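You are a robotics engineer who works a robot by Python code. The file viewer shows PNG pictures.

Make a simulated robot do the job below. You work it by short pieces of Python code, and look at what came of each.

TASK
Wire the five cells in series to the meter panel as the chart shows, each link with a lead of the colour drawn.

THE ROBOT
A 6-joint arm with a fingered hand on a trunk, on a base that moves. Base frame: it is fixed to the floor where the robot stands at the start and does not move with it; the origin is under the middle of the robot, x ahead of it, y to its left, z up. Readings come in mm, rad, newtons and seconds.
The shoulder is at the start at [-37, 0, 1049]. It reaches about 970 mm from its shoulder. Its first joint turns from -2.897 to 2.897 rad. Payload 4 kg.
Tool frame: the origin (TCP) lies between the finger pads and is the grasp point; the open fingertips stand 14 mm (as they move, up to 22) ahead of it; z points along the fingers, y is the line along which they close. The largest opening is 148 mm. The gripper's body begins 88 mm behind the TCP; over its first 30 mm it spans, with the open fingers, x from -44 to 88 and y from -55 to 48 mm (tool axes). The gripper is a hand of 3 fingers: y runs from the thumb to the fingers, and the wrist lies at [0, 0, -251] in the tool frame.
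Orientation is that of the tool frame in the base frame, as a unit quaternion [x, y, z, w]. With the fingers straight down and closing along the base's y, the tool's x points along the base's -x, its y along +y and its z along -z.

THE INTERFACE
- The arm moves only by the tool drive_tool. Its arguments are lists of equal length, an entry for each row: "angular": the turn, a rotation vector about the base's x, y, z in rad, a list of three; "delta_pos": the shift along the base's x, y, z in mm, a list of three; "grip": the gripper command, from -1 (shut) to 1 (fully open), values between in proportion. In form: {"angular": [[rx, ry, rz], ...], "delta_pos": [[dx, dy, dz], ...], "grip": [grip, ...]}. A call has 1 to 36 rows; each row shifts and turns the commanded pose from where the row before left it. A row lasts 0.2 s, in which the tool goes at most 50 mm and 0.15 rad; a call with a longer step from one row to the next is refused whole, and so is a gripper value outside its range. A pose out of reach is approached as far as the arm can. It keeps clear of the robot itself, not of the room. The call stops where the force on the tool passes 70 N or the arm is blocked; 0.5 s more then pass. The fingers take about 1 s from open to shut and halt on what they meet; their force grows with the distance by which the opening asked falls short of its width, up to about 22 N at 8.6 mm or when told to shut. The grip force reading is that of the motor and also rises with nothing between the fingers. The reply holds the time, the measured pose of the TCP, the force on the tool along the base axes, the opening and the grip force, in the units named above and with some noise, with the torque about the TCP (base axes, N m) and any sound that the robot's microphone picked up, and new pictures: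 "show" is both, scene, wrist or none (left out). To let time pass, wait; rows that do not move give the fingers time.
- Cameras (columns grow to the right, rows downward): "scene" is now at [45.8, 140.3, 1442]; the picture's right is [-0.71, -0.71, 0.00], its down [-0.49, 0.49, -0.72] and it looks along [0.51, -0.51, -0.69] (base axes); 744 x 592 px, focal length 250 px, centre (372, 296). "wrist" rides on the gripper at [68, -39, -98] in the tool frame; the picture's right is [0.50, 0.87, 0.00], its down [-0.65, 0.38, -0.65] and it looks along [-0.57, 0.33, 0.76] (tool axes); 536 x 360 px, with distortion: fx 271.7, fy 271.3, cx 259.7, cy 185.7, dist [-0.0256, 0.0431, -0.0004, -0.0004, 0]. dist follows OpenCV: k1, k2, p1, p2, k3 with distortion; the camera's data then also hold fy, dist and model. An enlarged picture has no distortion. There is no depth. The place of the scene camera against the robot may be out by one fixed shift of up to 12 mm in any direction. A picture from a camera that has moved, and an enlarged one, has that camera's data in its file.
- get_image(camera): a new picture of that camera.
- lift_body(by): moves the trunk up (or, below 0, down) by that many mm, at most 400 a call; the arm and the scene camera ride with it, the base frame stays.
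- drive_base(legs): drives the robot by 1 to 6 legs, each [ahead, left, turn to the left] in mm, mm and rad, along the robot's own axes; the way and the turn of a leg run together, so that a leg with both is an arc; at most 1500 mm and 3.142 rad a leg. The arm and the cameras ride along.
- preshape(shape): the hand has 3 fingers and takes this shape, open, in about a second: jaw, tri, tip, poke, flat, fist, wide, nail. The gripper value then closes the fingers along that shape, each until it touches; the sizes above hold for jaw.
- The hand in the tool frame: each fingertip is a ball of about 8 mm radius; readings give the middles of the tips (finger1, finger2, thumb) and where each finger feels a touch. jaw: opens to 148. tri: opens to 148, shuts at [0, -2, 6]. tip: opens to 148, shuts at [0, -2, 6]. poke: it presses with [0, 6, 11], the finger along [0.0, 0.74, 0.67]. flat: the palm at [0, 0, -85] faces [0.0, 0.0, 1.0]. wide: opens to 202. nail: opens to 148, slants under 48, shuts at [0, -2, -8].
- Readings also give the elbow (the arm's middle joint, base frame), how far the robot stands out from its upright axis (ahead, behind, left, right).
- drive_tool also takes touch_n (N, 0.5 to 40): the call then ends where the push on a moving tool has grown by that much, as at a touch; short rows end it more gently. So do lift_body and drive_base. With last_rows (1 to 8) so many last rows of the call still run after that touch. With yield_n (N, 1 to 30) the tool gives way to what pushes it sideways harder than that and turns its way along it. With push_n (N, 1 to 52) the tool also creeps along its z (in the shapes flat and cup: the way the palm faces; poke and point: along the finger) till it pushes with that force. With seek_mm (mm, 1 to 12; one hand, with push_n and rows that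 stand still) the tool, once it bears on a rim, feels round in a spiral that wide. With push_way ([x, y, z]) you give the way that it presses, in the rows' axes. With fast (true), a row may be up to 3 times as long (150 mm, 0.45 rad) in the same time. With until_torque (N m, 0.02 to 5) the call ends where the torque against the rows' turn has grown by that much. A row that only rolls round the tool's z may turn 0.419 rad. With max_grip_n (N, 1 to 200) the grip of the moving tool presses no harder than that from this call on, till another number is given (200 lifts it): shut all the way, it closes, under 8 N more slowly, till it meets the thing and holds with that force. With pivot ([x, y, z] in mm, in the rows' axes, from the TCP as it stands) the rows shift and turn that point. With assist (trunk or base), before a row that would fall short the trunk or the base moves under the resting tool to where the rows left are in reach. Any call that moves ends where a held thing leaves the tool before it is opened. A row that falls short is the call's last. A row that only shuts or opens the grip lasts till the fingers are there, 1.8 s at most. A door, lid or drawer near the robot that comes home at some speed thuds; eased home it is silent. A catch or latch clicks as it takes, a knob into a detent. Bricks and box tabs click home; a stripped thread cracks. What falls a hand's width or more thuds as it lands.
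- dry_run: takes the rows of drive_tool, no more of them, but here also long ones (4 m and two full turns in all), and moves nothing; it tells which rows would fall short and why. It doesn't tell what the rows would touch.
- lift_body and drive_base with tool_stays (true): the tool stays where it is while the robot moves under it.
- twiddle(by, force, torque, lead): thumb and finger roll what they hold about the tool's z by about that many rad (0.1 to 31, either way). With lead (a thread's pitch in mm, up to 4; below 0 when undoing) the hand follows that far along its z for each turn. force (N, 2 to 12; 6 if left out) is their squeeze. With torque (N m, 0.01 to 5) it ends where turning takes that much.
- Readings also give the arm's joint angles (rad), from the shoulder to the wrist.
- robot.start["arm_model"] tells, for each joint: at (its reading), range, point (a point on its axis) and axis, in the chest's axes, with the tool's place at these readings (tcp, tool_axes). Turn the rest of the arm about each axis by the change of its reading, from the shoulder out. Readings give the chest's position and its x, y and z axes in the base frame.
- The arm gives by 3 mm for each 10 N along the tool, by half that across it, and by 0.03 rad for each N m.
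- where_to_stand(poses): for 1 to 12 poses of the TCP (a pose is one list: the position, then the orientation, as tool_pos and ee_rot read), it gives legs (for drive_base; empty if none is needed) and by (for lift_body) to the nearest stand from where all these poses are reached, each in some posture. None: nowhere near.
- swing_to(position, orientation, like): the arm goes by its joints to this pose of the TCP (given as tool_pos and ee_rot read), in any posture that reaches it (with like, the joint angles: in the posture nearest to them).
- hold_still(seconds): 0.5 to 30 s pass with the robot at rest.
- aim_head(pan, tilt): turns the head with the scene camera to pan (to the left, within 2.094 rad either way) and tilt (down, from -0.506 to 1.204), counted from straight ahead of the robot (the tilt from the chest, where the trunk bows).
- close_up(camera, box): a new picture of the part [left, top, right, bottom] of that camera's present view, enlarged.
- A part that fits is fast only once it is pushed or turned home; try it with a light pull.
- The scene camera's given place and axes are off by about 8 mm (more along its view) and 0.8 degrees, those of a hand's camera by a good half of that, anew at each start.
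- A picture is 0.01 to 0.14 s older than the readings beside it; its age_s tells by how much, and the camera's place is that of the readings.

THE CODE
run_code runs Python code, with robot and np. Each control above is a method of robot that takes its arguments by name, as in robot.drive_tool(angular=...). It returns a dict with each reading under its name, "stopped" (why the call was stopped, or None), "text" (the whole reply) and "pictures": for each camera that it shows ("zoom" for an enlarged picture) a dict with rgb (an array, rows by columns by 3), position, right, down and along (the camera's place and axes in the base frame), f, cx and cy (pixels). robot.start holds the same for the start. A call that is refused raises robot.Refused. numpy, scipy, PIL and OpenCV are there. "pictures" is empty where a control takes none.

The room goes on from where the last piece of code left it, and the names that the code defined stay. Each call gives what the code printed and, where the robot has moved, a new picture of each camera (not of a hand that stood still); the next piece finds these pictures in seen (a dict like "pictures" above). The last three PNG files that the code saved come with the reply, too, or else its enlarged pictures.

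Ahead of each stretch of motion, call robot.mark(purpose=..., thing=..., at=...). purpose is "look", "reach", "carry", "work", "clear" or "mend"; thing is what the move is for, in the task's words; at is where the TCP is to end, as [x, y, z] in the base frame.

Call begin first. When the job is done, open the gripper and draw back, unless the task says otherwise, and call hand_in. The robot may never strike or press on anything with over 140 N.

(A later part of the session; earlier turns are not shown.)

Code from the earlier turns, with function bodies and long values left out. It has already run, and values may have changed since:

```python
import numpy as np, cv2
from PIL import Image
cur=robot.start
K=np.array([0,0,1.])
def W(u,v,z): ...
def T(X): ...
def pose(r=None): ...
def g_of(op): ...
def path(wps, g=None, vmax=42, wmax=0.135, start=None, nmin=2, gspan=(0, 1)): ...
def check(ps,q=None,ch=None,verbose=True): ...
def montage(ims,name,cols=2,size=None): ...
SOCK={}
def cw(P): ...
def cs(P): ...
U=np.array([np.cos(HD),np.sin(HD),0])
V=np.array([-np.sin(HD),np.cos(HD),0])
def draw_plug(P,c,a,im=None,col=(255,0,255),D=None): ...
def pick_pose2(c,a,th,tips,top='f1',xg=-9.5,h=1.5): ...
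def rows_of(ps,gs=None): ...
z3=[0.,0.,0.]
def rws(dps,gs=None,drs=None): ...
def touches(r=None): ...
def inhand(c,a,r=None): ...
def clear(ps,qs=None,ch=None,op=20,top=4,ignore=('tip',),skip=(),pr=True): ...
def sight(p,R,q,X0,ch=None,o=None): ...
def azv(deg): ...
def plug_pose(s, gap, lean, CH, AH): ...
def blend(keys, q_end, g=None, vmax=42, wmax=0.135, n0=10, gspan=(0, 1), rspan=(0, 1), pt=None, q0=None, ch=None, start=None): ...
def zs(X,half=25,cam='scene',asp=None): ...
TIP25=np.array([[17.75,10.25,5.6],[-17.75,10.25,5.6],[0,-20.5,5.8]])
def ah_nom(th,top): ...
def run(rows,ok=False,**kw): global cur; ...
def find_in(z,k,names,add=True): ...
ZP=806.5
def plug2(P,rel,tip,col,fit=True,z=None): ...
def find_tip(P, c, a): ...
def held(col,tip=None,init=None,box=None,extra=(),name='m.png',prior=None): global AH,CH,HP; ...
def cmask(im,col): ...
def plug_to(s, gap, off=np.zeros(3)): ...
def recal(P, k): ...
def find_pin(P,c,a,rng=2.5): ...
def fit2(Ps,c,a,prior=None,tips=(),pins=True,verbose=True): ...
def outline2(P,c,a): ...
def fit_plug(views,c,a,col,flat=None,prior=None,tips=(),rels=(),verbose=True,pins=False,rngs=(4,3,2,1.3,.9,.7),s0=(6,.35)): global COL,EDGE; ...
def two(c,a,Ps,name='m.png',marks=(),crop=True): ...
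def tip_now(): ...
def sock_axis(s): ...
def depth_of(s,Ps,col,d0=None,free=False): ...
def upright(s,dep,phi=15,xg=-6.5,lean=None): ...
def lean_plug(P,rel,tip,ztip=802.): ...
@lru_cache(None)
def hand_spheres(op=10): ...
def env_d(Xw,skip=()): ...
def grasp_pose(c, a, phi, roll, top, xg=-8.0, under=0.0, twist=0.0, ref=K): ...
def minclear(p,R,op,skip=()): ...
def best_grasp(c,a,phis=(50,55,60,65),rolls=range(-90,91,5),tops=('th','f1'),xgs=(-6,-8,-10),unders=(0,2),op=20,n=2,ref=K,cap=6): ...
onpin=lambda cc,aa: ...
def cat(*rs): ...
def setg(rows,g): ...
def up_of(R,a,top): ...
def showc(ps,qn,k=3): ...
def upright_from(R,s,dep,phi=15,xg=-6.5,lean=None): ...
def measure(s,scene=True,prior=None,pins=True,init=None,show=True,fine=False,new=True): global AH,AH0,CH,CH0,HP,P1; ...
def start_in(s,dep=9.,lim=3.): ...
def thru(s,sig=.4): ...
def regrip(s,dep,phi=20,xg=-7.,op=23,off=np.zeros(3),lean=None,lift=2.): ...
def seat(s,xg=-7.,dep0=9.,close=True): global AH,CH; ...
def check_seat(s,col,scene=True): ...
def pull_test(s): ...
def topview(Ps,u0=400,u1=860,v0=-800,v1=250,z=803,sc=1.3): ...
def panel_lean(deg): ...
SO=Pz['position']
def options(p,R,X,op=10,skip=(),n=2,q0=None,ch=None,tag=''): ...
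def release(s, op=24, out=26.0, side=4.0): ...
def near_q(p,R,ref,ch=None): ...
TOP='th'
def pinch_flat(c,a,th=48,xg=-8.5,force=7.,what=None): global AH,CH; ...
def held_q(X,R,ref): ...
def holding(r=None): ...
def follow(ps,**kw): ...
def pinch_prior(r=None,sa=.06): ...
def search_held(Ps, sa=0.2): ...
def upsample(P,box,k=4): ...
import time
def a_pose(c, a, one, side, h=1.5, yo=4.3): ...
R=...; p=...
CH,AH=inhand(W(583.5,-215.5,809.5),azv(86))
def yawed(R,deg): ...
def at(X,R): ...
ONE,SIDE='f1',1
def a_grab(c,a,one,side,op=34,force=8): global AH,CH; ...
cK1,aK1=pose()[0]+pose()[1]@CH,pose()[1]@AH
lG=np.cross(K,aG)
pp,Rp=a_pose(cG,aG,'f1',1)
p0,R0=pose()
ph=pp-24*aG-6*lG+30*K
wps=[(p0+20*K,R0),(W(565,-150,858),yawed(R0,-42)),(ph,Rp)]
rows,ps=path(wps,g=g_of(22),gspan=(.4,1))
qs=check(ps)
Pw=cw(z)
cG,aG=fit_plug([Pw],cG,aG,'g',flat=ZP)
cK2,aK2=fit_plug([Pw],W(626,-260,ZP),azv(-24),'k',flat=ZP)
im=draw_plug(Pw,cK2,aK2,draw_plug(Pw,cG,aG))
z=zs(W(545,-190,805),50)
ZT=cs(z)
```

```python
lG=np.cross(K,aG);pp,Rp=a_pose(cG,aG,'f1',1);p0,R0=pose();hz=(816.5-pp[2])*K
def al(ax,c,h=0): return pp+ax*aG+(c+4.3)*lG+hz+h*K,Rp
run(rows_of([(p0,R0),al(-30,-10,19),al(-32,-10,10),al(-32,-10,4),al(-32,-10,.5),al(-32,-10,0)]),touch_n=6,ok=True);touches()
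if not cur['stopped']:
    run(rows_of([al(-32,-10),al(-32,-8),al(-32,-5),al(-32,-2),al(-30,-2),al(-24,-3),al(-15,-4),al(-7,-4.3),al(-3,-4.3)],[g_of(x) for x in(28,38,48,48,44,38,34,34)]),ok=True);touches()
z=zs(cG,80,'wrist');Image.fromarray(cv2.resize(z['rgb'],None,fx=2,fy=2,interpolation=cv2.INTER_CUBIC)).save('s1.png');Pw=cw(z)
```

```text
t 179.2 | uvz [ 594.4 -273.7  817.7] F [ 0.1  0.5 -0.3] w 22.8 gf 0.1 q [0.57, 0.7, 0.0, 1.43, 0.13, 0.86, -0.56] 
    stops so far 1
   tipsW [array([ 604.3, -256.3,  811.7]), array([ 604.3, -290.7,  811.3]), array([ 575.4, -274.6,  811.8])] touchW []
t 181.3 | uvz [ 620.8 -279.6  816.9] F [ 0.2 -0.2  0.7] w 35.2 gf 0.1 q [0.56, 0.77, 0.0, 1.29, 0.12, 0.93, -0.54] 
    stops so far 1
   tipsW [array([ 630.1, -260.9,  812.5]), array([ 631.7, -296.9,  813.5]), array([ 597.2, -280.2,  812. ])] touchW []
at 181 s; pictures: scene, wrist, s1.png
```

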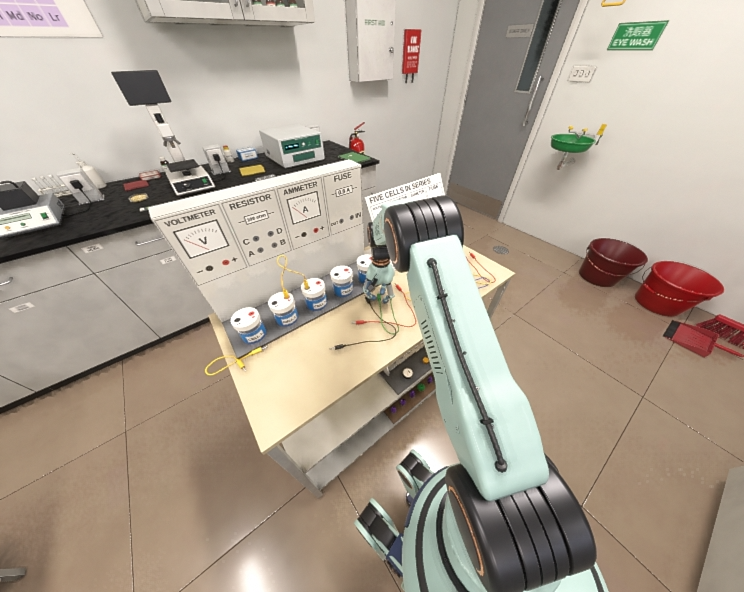

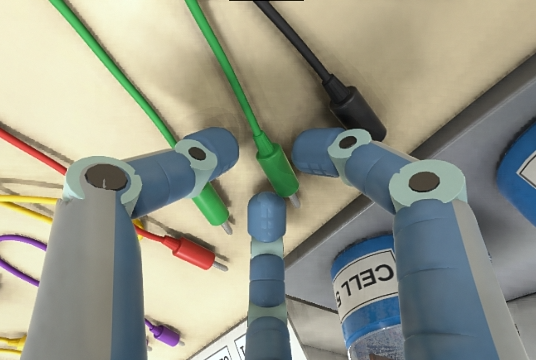

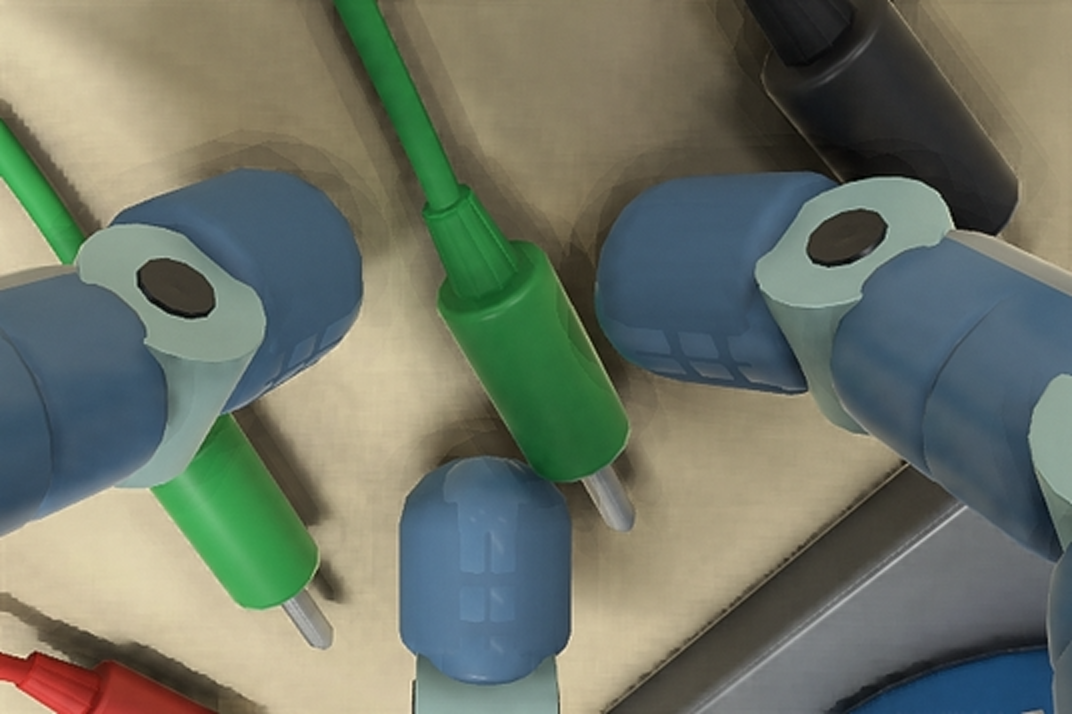

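```python
cG,aG=fit_plug([Pw],cG,aG,'g',flat=ZP)
a_grab(cG,aG,'f1',1);COL='g'
assert holding()
p0,R0=pose();az0=np.degrees(np.arctan2(aG@V,aG@U))
wps=[at(W(626,-277,828),yawed(R0,1)),at(W(630,-235,848),yawed(R0,14)),at(W(620,-150,850),yawed(R0,43)),at(W(584,-88,826),yawed(R0,45-az0)),at(W(581,-85,814),yawed(R0,46-az0))]
rows,ps=path(wps,vmax=30,wmax=.135);qs=check(ps);cl=clear(ps[2:],qs[2:],op=18)
robot.mark(purpose='mend',thing='left green plug, to the free spot between the red and black plugs',at=[float(x) for x in wps[-1][0]])
if cl[0][1][0]>4: follow(ps);touches()
```

```text
fit c [ 625.9 -279.3  806.5] a [ 0.844 -0.536 -0.003] n [70] cost 11.0 tipsd 0.45 pins 
t 182.2 | uvz [ 623.4 -283.8  813.9] F [-1.3  1.8  7. ] w 34.6 gf 0.0 q [0.57, 0.79, 0.0, 1.26, 0.12, 0.94, -0.46] 
    stops so far 1
   tipsW [array([ 635. , -263. ,  807.2]), array([ 634.5, -305.6,  807.8]), array([ 598.8, -282.7,  807.6])] touchW [array([ 637. , -265.2,  799.1]), array([ 633.4, -304.2,  799.2]), array([ 595.7, -282.7,  799.1])]
t 183.5 | uvz [ 624. -284.  814.] F [-0.2 -0.   9.3] w 16.6 gf 7.9 q [0.57, 0.79, 0.0, 1.26, 0.12, 0.94, -0.46] 
    stops so far 1
   tipsW [array([ 632.6, -269.6,  808. ]), array([ 630.5, -297.7,  808.1]), array([ 609.1, -283.3,  808.2])] touchW [array([ 631.4, -271.3,  801.8]), array([ 632.7, -293.3,  804.2]), array([ 611.6, -279.3,  805. ])]
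[[14.7, 8.1, 6.0], [-13.5, 7.0, 5.9], [0.1, -14.9, 5.8]] [[13.0, 6.9, 12.2], [-9.0, 9.1, 9.8], [4.2, -12.5, 9.0]]
rows 13 err 0.0000 step 0.11 qend [ 0.26  0.55  0.    1.69  0.07  0.73 -1.51] min [ 0.26  0.54  0.    1.25  0.07  0.73 -1.51] max [ 0.57  0.79  0.    1.69  0.12  0.99 -0.46] min|q6| 0.73
clear [('cell4', (12, 'fin', 4)), ('table', (22, 'fin', 11)), ('cell5', (23, 'fin', 1)), ('cell3', (33, 'fin', 8))]
t 186.8 | uvz [585.7 -86.1 815.6] F [ 0.2 -0.3  1. ] w 16.0 gf 7.8 q [0.25, 0.56, 0.0, 1.68, 0.07, 0.73, -1.5] 
    stops so far 1
   tipsW [array([574.4, -75.6, 809.5]), array([595. , -85.9, 812.6]), array([582.5, -96.6, 811.8])] touchW [array([578.1, -79.1, 808.5]), array([592.1, -82.7, 807.9]), array([579.9, -92.6, 809.3])]
at 187 s; pictures: scene, wrist
```

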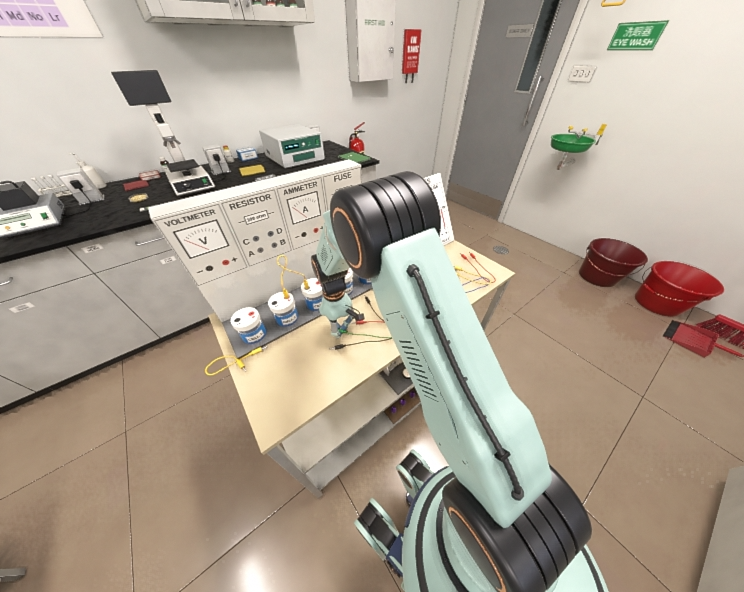

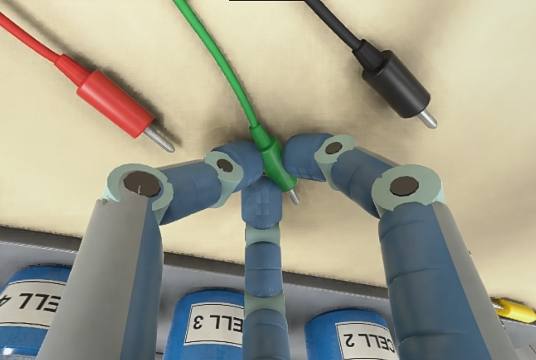

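```python
z=zs(W(665,215,805),36);ZY=cs(z);Image.fromarray(cv2.resize(z['rgb'],None,fx=1.6,fy=1.6,interpolation=cv2.INTER_CUBIC)).save('s3.png')
Image.fromarray(topview([ZY],560,780,80,360,805,3.4)).save('s1.png')
z=zs(W(760,-20,960),42);Image.fromarray(cv2.resize(z['rgb'],None,fx=1.3,fy=1.3,interpolation=cv2.INTER_CUBIC)).save('s2.png')
```

```text
at 187 s; pictures: s3.png, s1.png, s2.png
```

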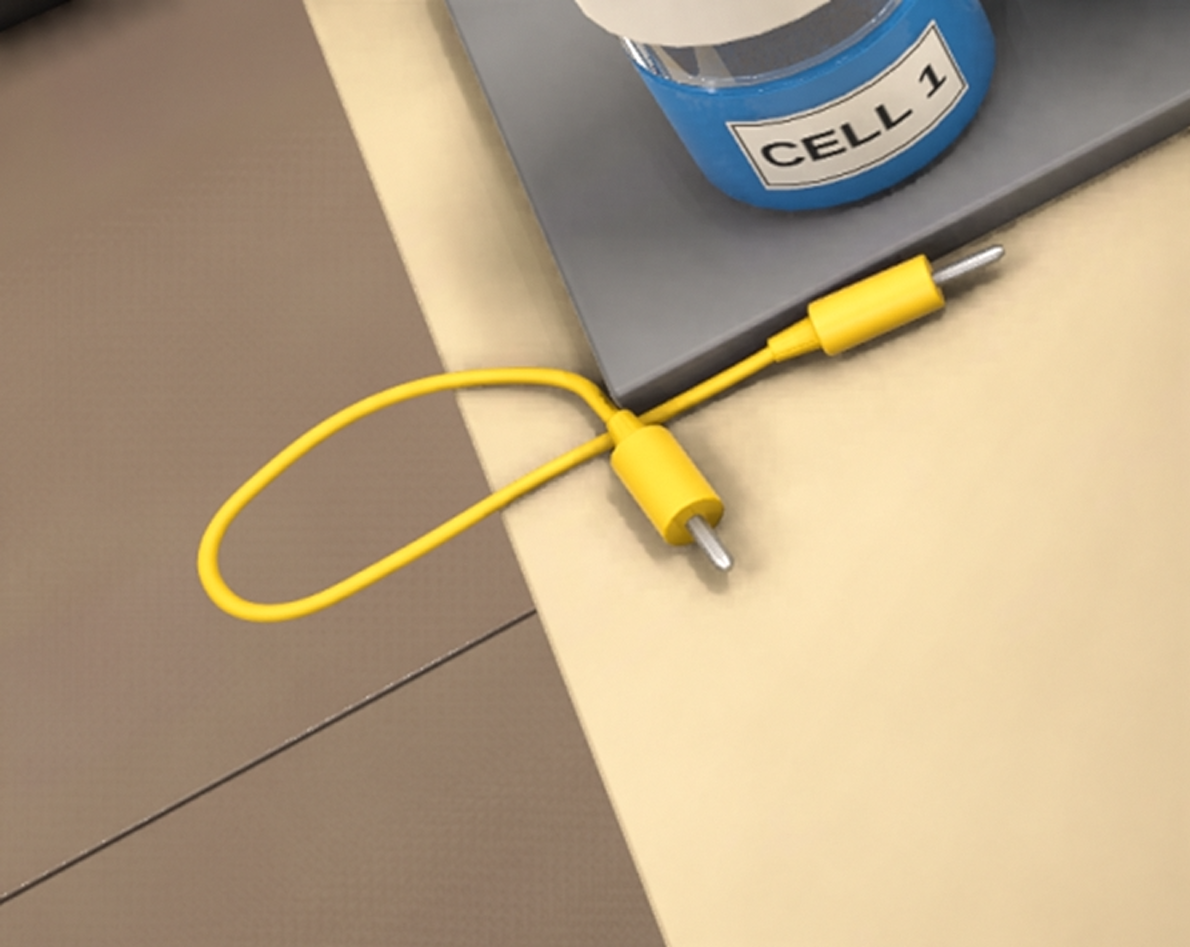

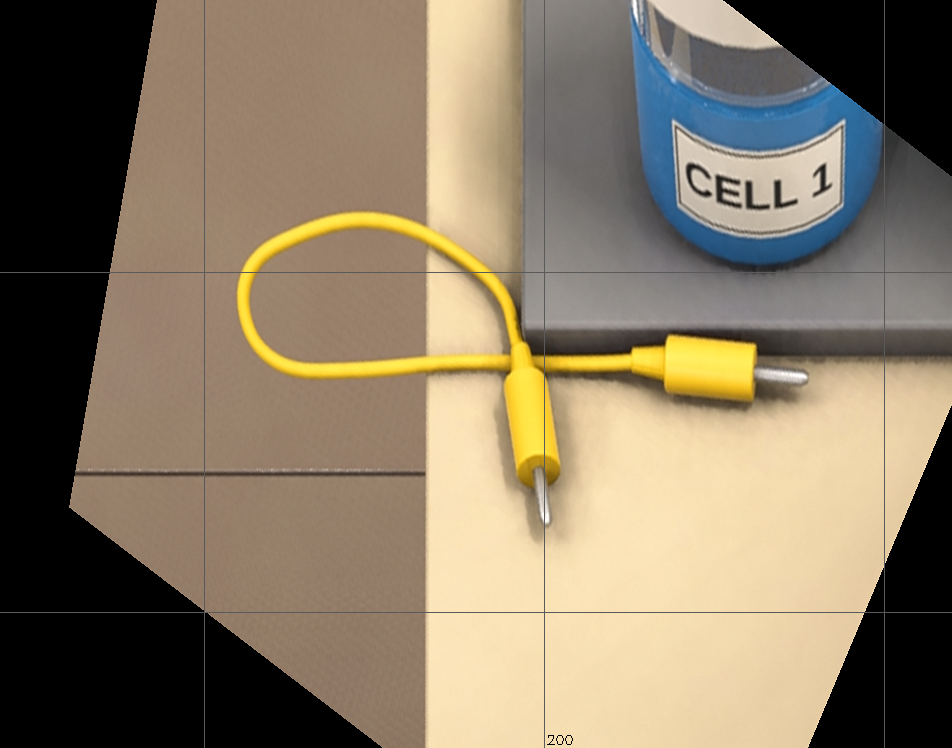

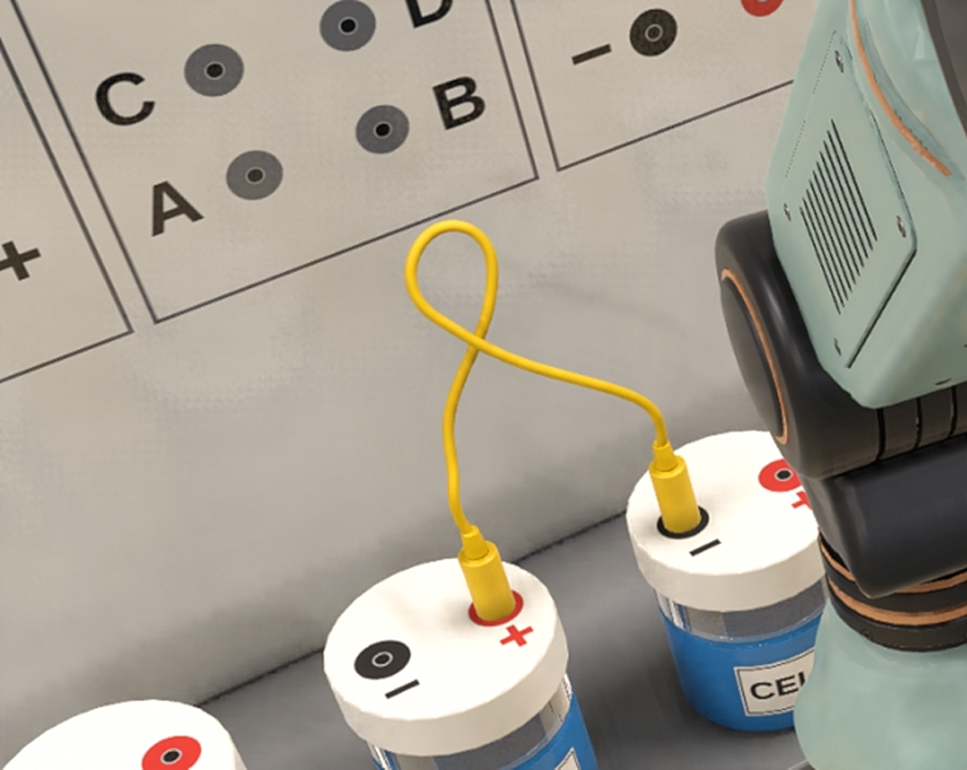

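```python
s=1/1.6
cY,aY=plug2(ZY,(620*s,415*s),(727*s,570*s),'y')
for tag,c,a in [('Y pick',cY,aY),('Y place',W(595,75,806.5),azv(-85))]:
    for one in('th','f1','f2'):
        for side in(1,-1):
            p,R=a_pose(c,a,one,side);q=near_q(p,R,[0,.7,0,1.4,.1,.9,0])
            print(tag,one,side,np.round(q,2).tolist(),sight(p,R,q,c,None,o=SO),clear([(p,R)],[q],op=34,pr=False,top=2))
TOP='th'
p,R=pick_pose2(W(595,75,806.5),azv(-85),48,TIP25,TOP,xg=-8.5);options(p,R,W(595,75,806.5),op=25,n=3,tag='pinch')
CHn,AHn=ah_nom(48,'th')
for az in(-90,-110,-130):
    p,R=plug_pose('c1+',5,azv(az),CHn,AHn);options(p,R,SOCK['c1+'],op=18,n=3,tag='c1+ %d'%az)
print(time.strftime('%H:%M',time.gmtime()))
```

```text
plug [652.8 203.4 806.5] az -171 len 53
Y pick th 1 [-0.24, 0.81, 0.0, 1.18, -0.05, 0.98, -1.33] (7, 'tip') [('tray', (10, 'tip', 0)), ('table', (15, 'fin', 0))]
Y pick th -1 [-0.23, 0.8, 0.0, 1.19, -0.05, 0.98, 1.8] (7, 'tip') [('tray', (-8, 'tip', 0)), ('cell1', (6, 'fin', 0))]
Y pick f1 1 [-0.24, 0.81, 0.0, 1.18, -0.05, 0.98, 2.86] (7, 'tip') [('cell1', (-1, 'cam', 0)), ('tray', (10, 'tip', 0))]
Y pick f1 -1 [-0.23, 0.8, 0.0, 1.19, -0.05, 0.98, -0.29] (7, 'tip') [('tray', (-8, 'tip', 0)), ('cell1', (6, 'fin', 0))]
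Y pick f2 1 [-0.24, 0.81, 0.0, 1.18, -0.05, 0.98, 0.77] (7, 'tip') [('tray', (10, 'tip', 0)), ('table', (15, 'fin', 0))]
Y pick f2 -1 [-0.23, 0.8, 0.0, 1.19, -0.05, 0.98, -2.39] (7, 'tip') [('tray', (-8, 'tip', 0)), ('cell1', (6, 'fin', 0))]
Traceback (most recent call last):
  File "code123", line 6, in <module>
    p,R=a_pose(c,a,one,side);q=near_q(p,R,[0,.7,0,1.4,.1,.9,0])
                               ~~~~~~^^^^^^^^^^^^^^^^^^^^^^^^^^
  File "code88", line 9, in near_q
    def near_q(p,R,ref,ch=None): return min(iks(p,R,ch,ref),key=lambda q:np.abs(q-np.array(ref))[4:].sum())
                                        ~~~^^^^^^^^^^^^^^^^^^^^^^^^^^^^^^^^^^^^^^^^^^^^^^^^^^^^^^^^^^^^^^^^
ValueError: min() iterable argument is empty
at 187 s; pictures: none, as the robot has not moved
```

```python
c,a=W(595,75,806.5),azv(-85)
p,R=a_pose(c,a,'f2',1);options(p,R,c,op=34,tag='place')
CHn,AHn=ah_nom(48,'th')
for TOP in('th','f1','f2'):
    CHn,AHn=ah_nom(48,TOP)
    for az in(-85,-60,-30):
        p,R=pick_pose2(c,azv(az),48,TIP25,TOP,xg=-8.5);options(p,R,c,op=25,n=3,tag='%s pinch %d'%(TOP,az))
    for az in(-100,-125,180,140):
        p,R=plug_pose('c1+',5,azv(az),CHn,AHn);options(p,R,SOCK['c1+'],op=18,n=3,tag='%s c1+ %d'%(TOP,az))
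```

```text
place [-0.05  0.58  0.    1.64 -0.01  0.74 -0.94] sight (-3, 'cam') [('table', (14, 'fin', 0)), ('tray', (42, 'fin', 0))]
th pinch -85 [-0.38  0.84  0.    1.39 -0.85  1.32 -0.67] sight (-59, 'arm') [('table', (5, 'fin', 0)), ('tray', (36, 'fin', 0))]
th pinch -85 [-0.38  0.84  0.    1.39  2.29 -1.32  2.47] sight (-59, 'arm') [('table', (5, 'fin', 0)), ('tray', (36, 'fin', 0))]
th pinch -60 [-0.41  0.7   0.    1.75 -1.19  1.02 -0.64] sight (-55, 'arm') [('table', (5, 'fin', 0)), ('tray', (61, 'fin', 0))]
th pinch -60 [-0.41  0.7   0.    1.75  1.95 -1.02  2.5 ] sight (-55, 'arm') [('table', (5, 'fin', 0)), ('tray', (61, 'fin', 0))]
th pinch -30 [-0.35  0.56  0.    2.1  -1.85  0.77 -0.44] sight (-30, 'arm') [('table', (5, 'fin', 0)), ('tray', (67, 'tip', 0))]
th pinch -30 [-0.35  0.56  0.    2.1   1.29 -0.77  2.71] sight (-30, 'arm') [('table', (5, 'fin', 0)), ('tray', (67, 'tip', 0))]
th c1+ -100 [ 0.19  0.73  0.    1.12  0.85  1.17 -1.83] sight (13, 'tip') [('cell1', (16, 'tip', 0)), ('cell2', (23, 'fin', 0))]
th c1+ -100 [ 0.19  0.73  0.    1.12 -2.29 -1.17  1.31] sight (13, 'tip') [('cell1', (16, 'tip', 0)), ('cell2', (23, 'fin', 0))]
th c1+ -125 [ 0.14  0.54  0.    1.5   1.02  0.74 -1.69] sight (11, 'tip') [('cell1', (16, 'tip', 0)), ('cell2', (28, 'fin', 0))]
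th c1+ -125 [ 0.14  0.54  0.    1.5  -2.13 -0.74  1.45] sight (11, 'tip') [('cell1', (16, 'tip', 0)), ('cell2', (28, 'fin', 0))]
th c1+ 180 [-0.15  0.42  0.    1.74  2.   -0.22 -1.82] sight (-43, 'arm') [('cell1', (16, 'tip', 0)), ('cell2', (48, 'tip', 0))]
th c1+ 180 [-0.15  0.42  0.    1.74 -1.15  0.22  1.33] sight (-43, 'arm') [('cell1', (16, 'tip', 0)), ('cell2', (48, 'tip', 0))]
th c1+ 140 [-0.32  0.6   0.    1.39  2.15 -0.89 -1.39] sight (-37, 'arm') [('cell1', (16, 'tip', 0)), ('cell2', (50, 'tip', 0))]
th c1+ 140 [-0.32  0.6   0.    1.4  -0.99  0.89  1.75] sight (-37, 'arm') [('cell1', (16, 'tip', 0)), ('cell2', (50, 'tip', 0))]
f1 pinch -85 [-0.37  0.84  0.    1.4  -0.85  1.3  -2.76] sight (-59, 'arm') [('table', (5, 'fin', 0)), ('cell1', (16, 'cam', 0))]
f1 pinch -85 [-0.37  0.84  0.    1.4   2.29 -1.3   0.38] sight (-59, 'arm') [('table', (5, 'fin', 0)), ('cell1', (16, 'cam', 0))]
f1 pinch -60 [-0.4   0.69  0.    1.75 -1.19  1.01 -2.74] sight (-54, 'arm') [('table', (5, 'fin', 0)), ('cell1', (47, 'cam', 0))]
f1 pinch -60 [-0.4   0.69  0.    1.75  1.95 -1.01  0.4 ] sight (-54, 'arm') [('table', (5, 'fin', 0)), ('cell1', (47, 'cam', 0))]
f1 pinch -30 [-0.34  0.55  0.    2.1  -1.86  0.75 -2.53] sight (-28, 'arm') [('table', (5, 'fin', 0)), ('tray', (67, 'tip', 0))]
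f1 pinch -30 [-0.34  0.55  0.    2.1   1.29 -0.75  0.61] sight (-28, 'arm') [('table', (5, 'fin', 0)), ('tray', (67, 'tip', 0))]
f1 c1+ -100 [ 0.19  0.73  0.    1.12 -2.29 -1.17 -0.78] sight (13, 'tip') [('cell1', (16, 'tip', 0)), ('cell2', (23, 'fin', 0))]
f1 c1+ -100 [0.19 0.73 0.   1.12 0.85 1.17 2.36] sight (13, 'tip') [('cell1', (16, 'tip', 0)), ('cell2', (23, 'fin', 0))]
f1 c1+ -125 [ 0.14  0.54  0.    1.5  -2.13 -0.74 -0.64] sight (11, 'tip') [('cell1', (16, 'tip', 0)), ('cell2', (28, 'fin', 0))]
f1 c1+ -125 [0.14 0.54 0.   1.5  1.02 0.74 2.5 ] sight (11, 'tip') [('cell1', (16, 'tip', 0)), ('cell2', (28, 'fin', 0))]
f1 c1+ 180 [-0.15  0.42  0.    1.74 -1.15  0.22 -0.77] sight (-43, 'arm') [('cell1', (16, 'tip', 0)), ('cell2', (48, 'tip', 0))]
f1 c1+ 180 [-0.15  0.42  0.    1.74  2.   -0.22  2.37] sight (-43, 'arm') [('cell1', (16, 'tip', 0)), ('cell2', (48, 'tip', 0))]
f1 c1+ 140 [-0.32  0.6   0.    1.39 -0.99  0.89 -0.34] sight (-37, 'arm') [('cell1', (16, 'tip', 0)), ('cell2', (50, 'tip', 0))]
f1 c1+ 140 [-0.32  0.6   0.    1.39  2.15 -0.89  2.8 ] sight (-37, 'arm') [('cell1', (16, 'tip', 0)), ('cell2', (50, 'tip', 0))]
f2 pinch -85 [-0.37  0.84  0.    1.38 -0.84  1.31  1.42] sight (-59, 'arm') [('table', (5, 'fin', 0)), ('tray', (36, 'fin', 0))]
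f2 pinch -85 [-0.37  0.84  0.    1.38  2.3  -1.31 -1.73] sight (-59, 'arm') [('table', (5, 'fin', 0)), ('tray', (36, 'fin', 0))]
f2 pinch -60 [-0.4   0.69  0.    1.74  1.96 -1.02 -1.7 ] sight (-54, 'arm') [('table', (5, 'fin', 0)), ('tray', (61, 'fin', 0))]
f2 pinch -60 [-0.4   0.69  0.    1.74 -1.18  1.02  1.44] sight (-54, 'arm') [('table', (5, 'fin', 0)), ('tray', (61, 'fin', 0))]
f2 pinch -30 [-0.35  0.56  0.    2.09  1.31 -0.76 -1.51] sight (-29, 'arm') [('table', (5, 'fin', 0)), ('tray', (67, 'tip', 0))]
f2 pinch -30 [-0.35  0.56  0.    2.09 -1.83  0.76  1.64] sight (-29, 'arm') [('table', (5, 'fin', 0)), ('tray', (67, 'tip', 0))]
f2 c1+ -100 [0.19 0.73 0.   1.12 0.85 1.17 0.27] sight (13, 'tip') [('cell1', (16, 'tip', 0)), ('cell2', (23, 'fin', 0))]
f2 c1+ -100 [ 0.19  0.73  0.    1.12 -2.29 -1.17 -2.87] sight (13, 'tip') [('cell1', (16, 'tip', 0)), ('cell2', (23, 'fin', 0))]
f2 c1+ -125 [0.14 0.54 0.   1.5  1.02 0.74 0.41] sight (11, 'tip') [('cell1', (16, 'tip', 0)), ('cell2', (28, 'fin', 0))]
f2 c1+ -125 [ 0.14  0.54  0.    1.5  -2.12 -0.74 -2.74] sight (11, 'tip') [('cell1', (16, 'tip', 0)), ('cell2', (28, 'fin', 0))]
f2 c1+ 180 [-0.15  0.42  0.    1.74 -1.15  0.22 -2.86] sight (-43, 'arm') [('cell1', (16, 'tip', 0)), ('cell2', (48, 'tip', 0))]
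f2 c1+ 180 [-0.15  0.42  0.    1.74  2.   -0.22  0.28] sight (-43, 'arm') [('cell1', (16, 'tip', 0)), ('cell2', (48, 'tip', 0))]
f2 c1+ 140 [-0.32  0.6   0.    1.39 -0.99  0.89 -2.43] sight (-37, 'arm') [('cell1', (16, 'tip', 0)), ('cell2', (50, 'tip', 0))]
f2 c1+ 140 [-0.32  0.6   0.    1.39  2.15 -0.89  0.71] sight (-37, 'arm') [('cell1', (16, 'tip', 0)), ('cell2', (50, 'tip', 0))]
at 187 s; pictures: none, as the robot has not moved
```

```python
cG,aG=pose()[0]+pose()[1]@CH,pose()[1]@AH
pp,Rp=a_pose(cY,aY,'f2',1)
robot.mark(purpose='clear',thing='green plug, laid on the bench',at=[float(x) for x in pose()[0]+25*K])
run(rws([-.3*K],[g_of(28)]),ok=True);p0,R0=pose()
qe=near_q(pp+34*K,Rp,[0,.7,0,1.4,.1,.9,.8])
rows,ps,qn=blend([p0+28*K,W(600,60,875),W(630,175,868)],qe,g=g_of(34),vmax=42,wmax=.147,rspan=(.05,.95))
clear(ps,qn,op=34);print(len(ps),max(np.linalg.norm(x) for x in rows['angular']))
robot.mark(purpose='mend',thing='fallen yellow lead, its upper plug',at=[float(x) for x in pp])
run(rows)
z=zs(cY,70,'wrist');Pw=cw(z);cY,aY=fit_plug([Pw,ZY],cY,aY,'y',pins=True);two(cY,aY,[Pw,ZY])
z=zs(W(545,-220,805),58);ZT=cs(z);Image.fromarray(topview([ZT],400,700,-420,0,803,2.6)).save('s2.png')
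```

```text
t 188.0 | uvz [585.8 -86.1 815.6] F [ 0.3  0.4 -0.2] w 28.2 gf 0.1 q [0.25, 0.56, 0.0, 1.68, 0.07, 0.73, -1.5] 
    stops so far 1
clear [('table', (17, 'fin', 0)), ('cell1', (22, 'fin', 15)), ('tray', (28, 'tip', 15)), ('cell2', (40, 'fin', 8))]
16 0.1334027419238683
t 191.5 | uvz [650.8 207.3 848.9] F [0.  0.5 0.4] w 34.6 gf 0.0 q [-0.25, 0.76, 0.0, 1.16, -0.05, 1.05, 0.76] 
    stops so far 1
fit c [652.8 203.4 803.3] a [-0.986 -0.167 -0.029] n [61, 38] cost 7.7 tipsd 0.29 pins [(-0.0, 2.1), (-0.1, 1.8)]
crop at 227 138
at 191 s; pictures: scene, wrist, m.png, s2.png
```

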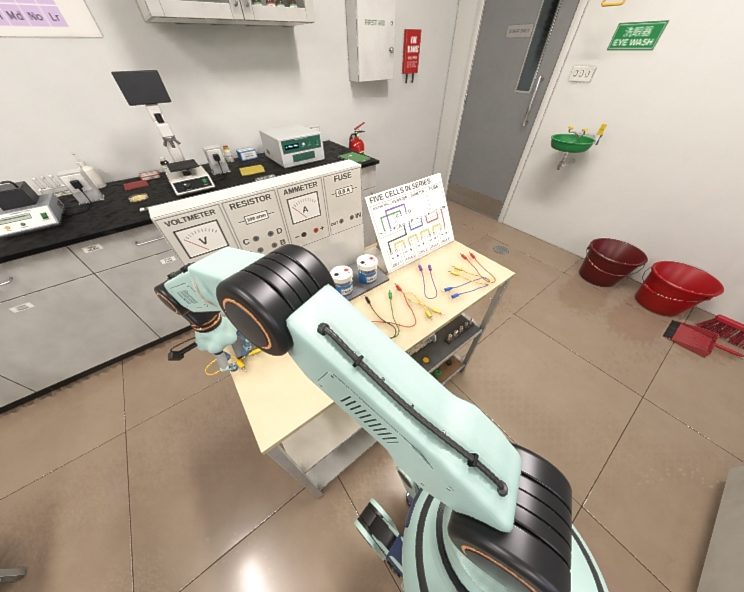

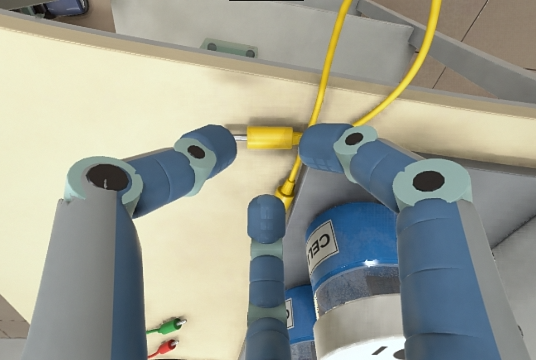

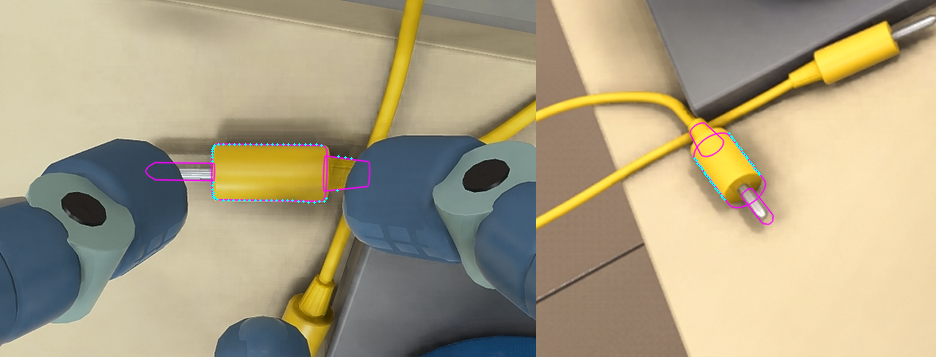

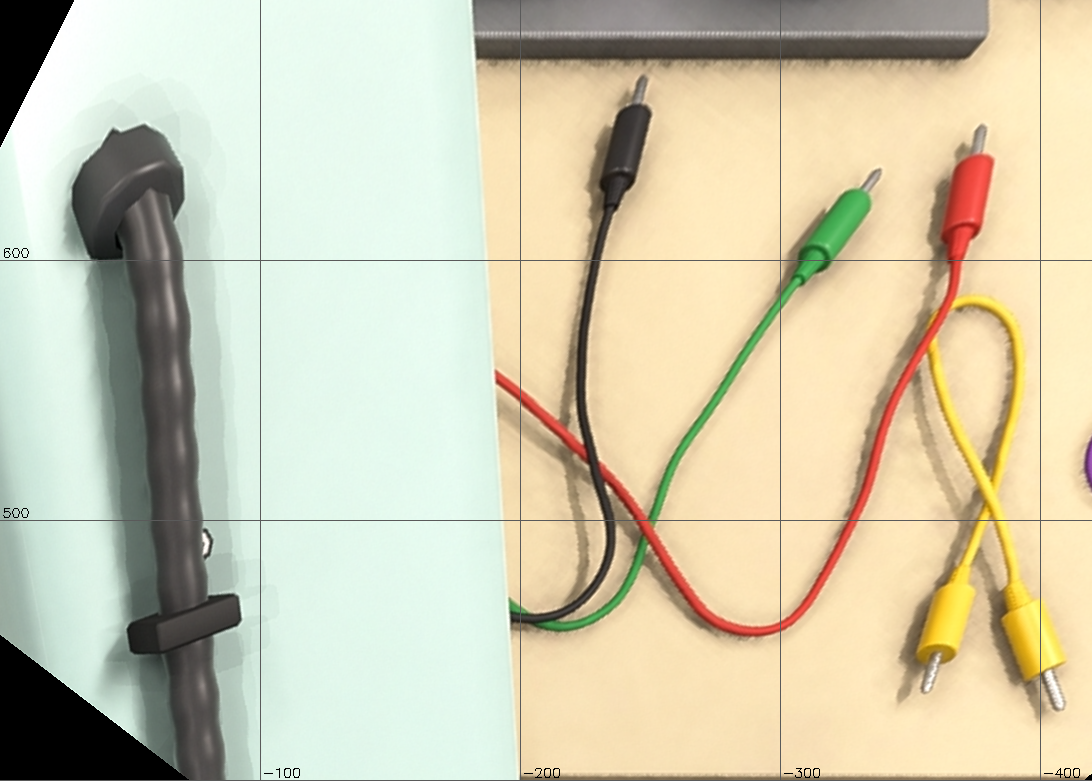

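```python
cY,aY=fit_plug([Pw],cY+3*K,aY,'y',flat=ZP)
a_grab(cY+1.5*aY,aY,'f2',1,op=28,force=9);COL='y';CH,AH=inhand(cY+.7*K,aY)
HP=cw(zs(cY,58,'wrist'));montage([HP['rgb']],'m.png',1)
```

```text
fit c [652.6 205.2 806.5] a [-0.988 -0.153 -0.002] n [64] cost 3.6 tipsd 0.63 pins 
t 193.4 | uvz [651.9 207.8 814.3] F [0.4 1.1 9.7] w 28.7 gf 0.1 q [-0.24, 0.8, 0.0, 1.19, -0.05, 0.97, 0.77] 
    stops so far 1
   tipsW [array([669. , 221.1, 808.6]), array([655.8, 187.4, 808.5]), array([631.8, 215.7, 809.2])] touchW [array([666.6, 223.1, 799.5]), array([652.4, 187.4, 798.8]), array([629.7, 214.6, 800. ])]
t 194.6 | uvz [650.6 207.2 813.4] F [-1.6 -0.1  6.6] w 25.0 gf 8.8 q [-0.25, 0.8, 0.0, 1.19, -0.05, 0.97, 0.78] 
    stops so far 1
   tipsW [array([659.3, 216.7, 810.4]), array([652.9, 191.5, 808.5]), array([636.2, 212.6, 810.2])] touchW [array([661. , 210.3, 808.9]), array([652.6, 196.7, 808.3]), array([636.7, 210.2, 804.3])]
[[12.0, 4.6, 3.1], [-13.8, 7.9, 4.9], [-0.2, -15.4, 3.1]] [[6.7, 8.5, 4.6], [-9.0, 5.7, 5.1], [-2.3, -14.1, 9.0]]
at 195 s; pictures: scene, wrist, m.png
```

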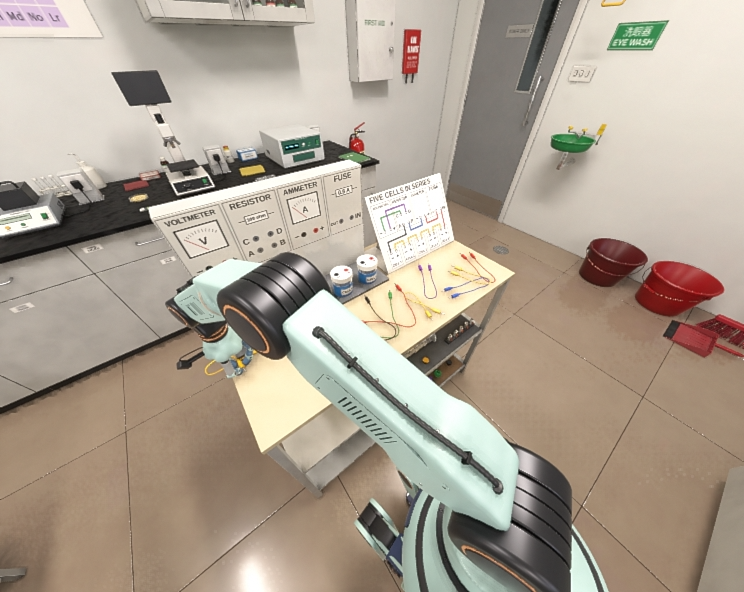

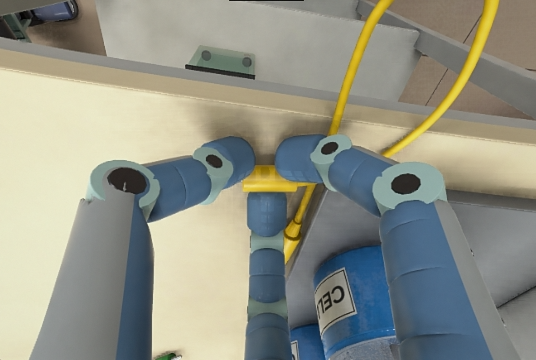

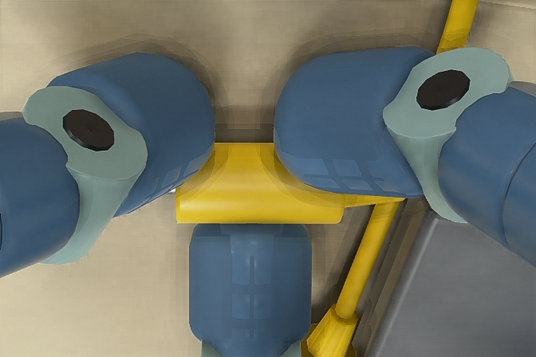

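```python
p0,R0=pose()
wps=[at(W(650,204,828),yawed(R0,1)),at(W(612,180,865),yawed(R0,22)),at(W(555,125,905),yawed(R0,60)),at(W(535,70,915),yawed(R0,86))]
rows,ps=path(wps,vmax=30,wmax=.135);qs=check(ps);cl=clear(ps[2:],qs[2:],op=18)
robot.mark(purpose='mend',thing='yellow lead, to the free bench in front of cell 2',at=[float(x) for x in at(W(590,60,807),yawed(R0,86))[0]])
if cl[0][1][0]>4: follow(ps);touches()
z=zs(W(600,150,850),50);Image.fromarray(cv2.resize(z['rgb'],None,fx=1.4,fy=1.4,interpolation=cv2.INTER_CUBIC)).save('s3.png');ZY=cs(z)
```

```text
rows 14 err 0.0002 step 0.16 qend [-0.06  0.28  0.    1.81 -0.    0.87 -0.94] min [-0.24  0.28  0.    1.19 -0.05  0.87 -0.94] max [-0.06  0.8   0.    1.81 -0.    1.    0.77] min|q6| 0.87
clear [('tray', (27, 'tip', 0)), ('cell1', (27, 'fin', 0)), ('table', (44, 'fin', 0)), ('cell2', (99, 'fin', 2))]
t 197.8 | uvz [533.2  68.  918.6] F [ 0.3 -0.9  0.7] w 21.7 gf 8.8 q [-0.06, 0.28, 0.0, 1.82, -0.0, 0.86, -0.94] 
    stops so far 1
   tipsW [array([525.7,  79.4, 915. ]), array([549. ,  69.3, 913.7]), array([527.4,  54.5, 915.1])] touchW [array([531.3,  78.8, 913. ]), array([543.7,  68.9, 912.4]), array([531.3,  57.8, 914. ])]
at 198 s; pictures: scene, wrist, s3.png
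```

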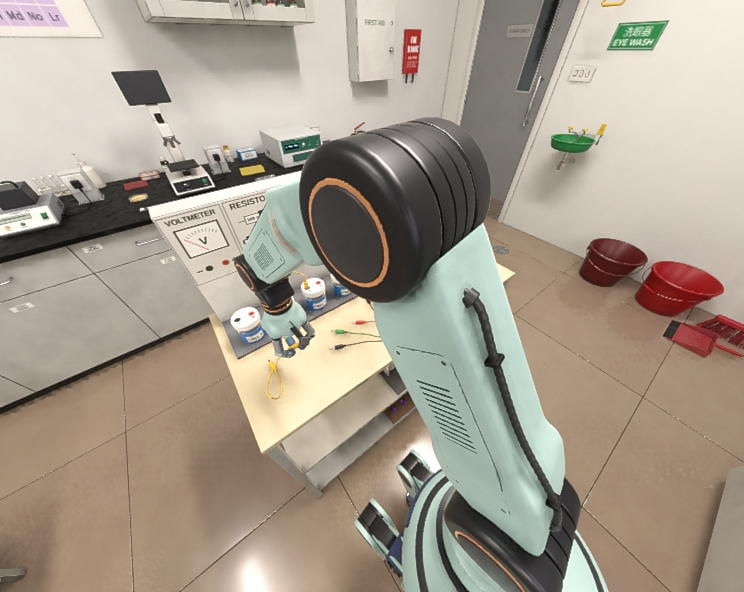

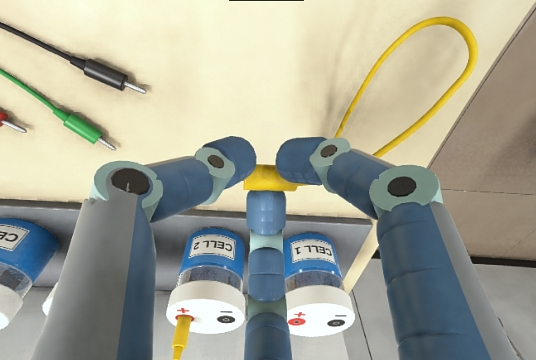

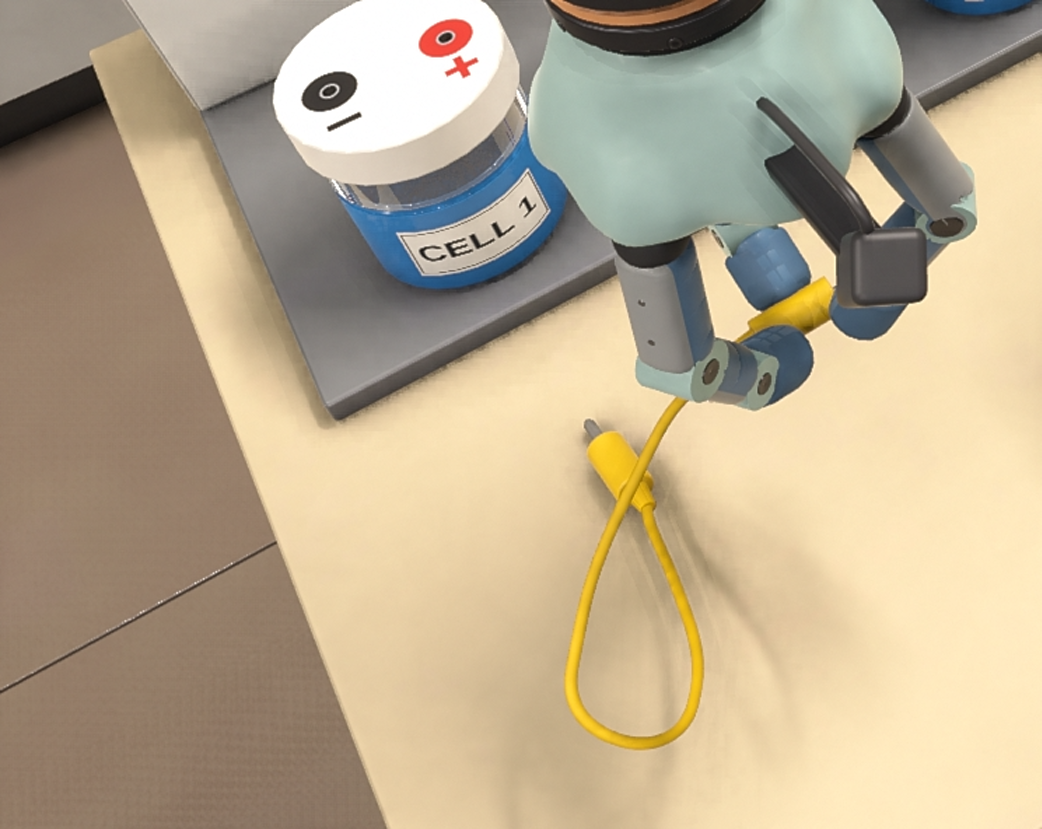

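```python
cX,aX=plug2(ZY,(648/1.4,510/1.4),(588/1.4,420/1.4),'y',fit=False)
p0,R0=pose();a_=R0@AH;az0=np.degrees(np.arctan2(a_@V,a_@U));print(az0)
vt=T(cX)[1]-62
wps=[at(W(570,vt-4,870),yawed(R0,35)),at(W(597,vt,826),yawed(R0,-12-az0)),at(W(600,vt,813),yawed(R0,-10-az0))]
rows,ps=path(wps,vmax=30,wmax=.135);qs=check(ps);cl=clear(ps[2:],qs[2:],op=18)
robot.mark(purpose='mend',thing='yellow lead, laid out in front of cell 2',at=[float(x) for x in wps[-1][0]])
if cl[0][1][0]>4: follow(ps);touches()
z=zs(W(560,110,810),50);Image.fromarray(cv2.resize(z['rgb'],None,fx=1.4,fy=1.4,interpolation=cv2.INTER_CUBIC)).save('s3.png');ZY=cs(z)
```

```text
plug [595.  132.5 806.5] az 4 len 46
-85.03083303107054
rows 12 err 0.0001 step 0.13 qend [-0.04  0.59  0.    1.6  -0.01  0.78 -2.27] min [-0.06  0.28  0.    1.6  -0.01  0.78 -2.27] max [-0.03  0.59  0.    1.82  0.    0.86 -0.94] min|q6| 0.78
clear [('table', (20, 'fin', 10)), ('cell2', (44, 'fin', 10)), ('tray', (47, 'fin', 10)), ('cell1', (59, 'palm', 10))]
t 200.5 | uvz [601.8  66.7 817.2] F [ 0.6 -0.5  1.1] w 22.5 gf 8.9 q [-0.03, 0.59, 0.0, 1.6, 0.0, 0.77, -2.27] 
    stops so far 1
   tipsW [array([588.4,  61.9, 813.3]), array([604.8,  82.4, 812.4]), array([613.3,  57.6, 813.7])] touchW [array([590.6,  68.1, 811.3]), array([603.9,  77.1, 811.1]), array([611.8,  62. , 811.6])]
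at 201 s; pictures: scene, wrist, s3.png
```

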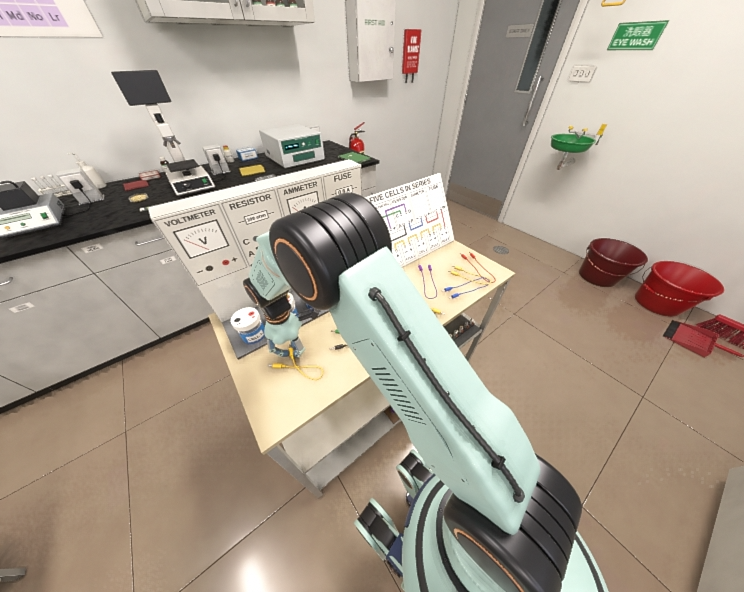

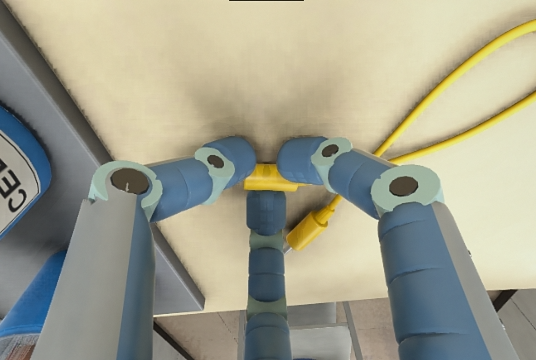

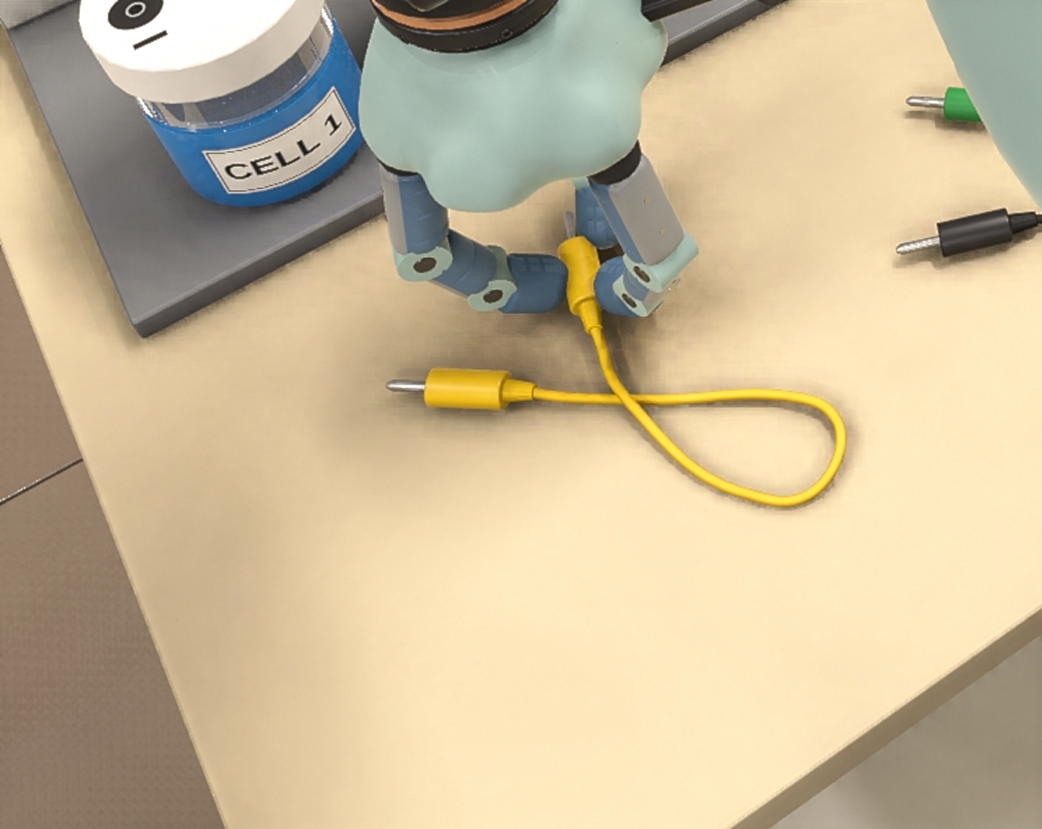

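```python
cX,aX=plug2(ZY,(535/1.4,393/1.4),(386/1.4,385/1.4),'y')
Image.fromarray(topview([ZY],440,700,-60,220,803,3.)).save('s1.png')
LY={}
_env0=env_d if 'LYING' not in env_d.__code__.co_names else _env0
LYING={}
def env_d(Xw,skip=()):
    D=_env0(Xw,skip)
    for k,(c,a) in LYING.items():
        if k in skip: continue
        t=(Xw-c)@a;rr=np.linalg.norm(Xw-c-np.outer(t,a),axis=1)
        f=lambda lo,hi,r:np.hypot(np.maximum(np.maximum(lo-t,t-hi),0),np.maximum(rr-r,0))
        D['lying '+k]=np.minimum(np.minimum(f(-13,13,6.5),f(-23,-13,3)),f(13,29,2))
    return D
LYING['X']=(cX,aX);TOP='th'
for c in (W(602,70,ZP),W(608,58,ZP),W(612,45,ZP)):
    for az in(-10,-25,-40):
        p,R=pick_pose2(c,azv(az),48,TIP25,TOP,xg=-8.5);X,r,n=hand_spheres(25);print(T(c),az,round((env_d(X@R.T+p)['lying X']-r).min(),1))
```

```text
plug [585.7 121.5 806.5] az 49 len 52
[602.   70.  806.5] -10 -2.9
[602.   70.  806.5] -25 -3.5
[602.   70.  806.5] -40 -0.0
[608.   58.  806.5] -10 4.0
[608.   58.  806.5] -25 1.5
[608.   58.  806.5] -40 3.4
[612.   45.  806.5] -10 8.3
[612.   45.  806.5] -25 4.2
[612.   45.  806.5] -40 8.4
at 201 s; pictures: s1.png
```

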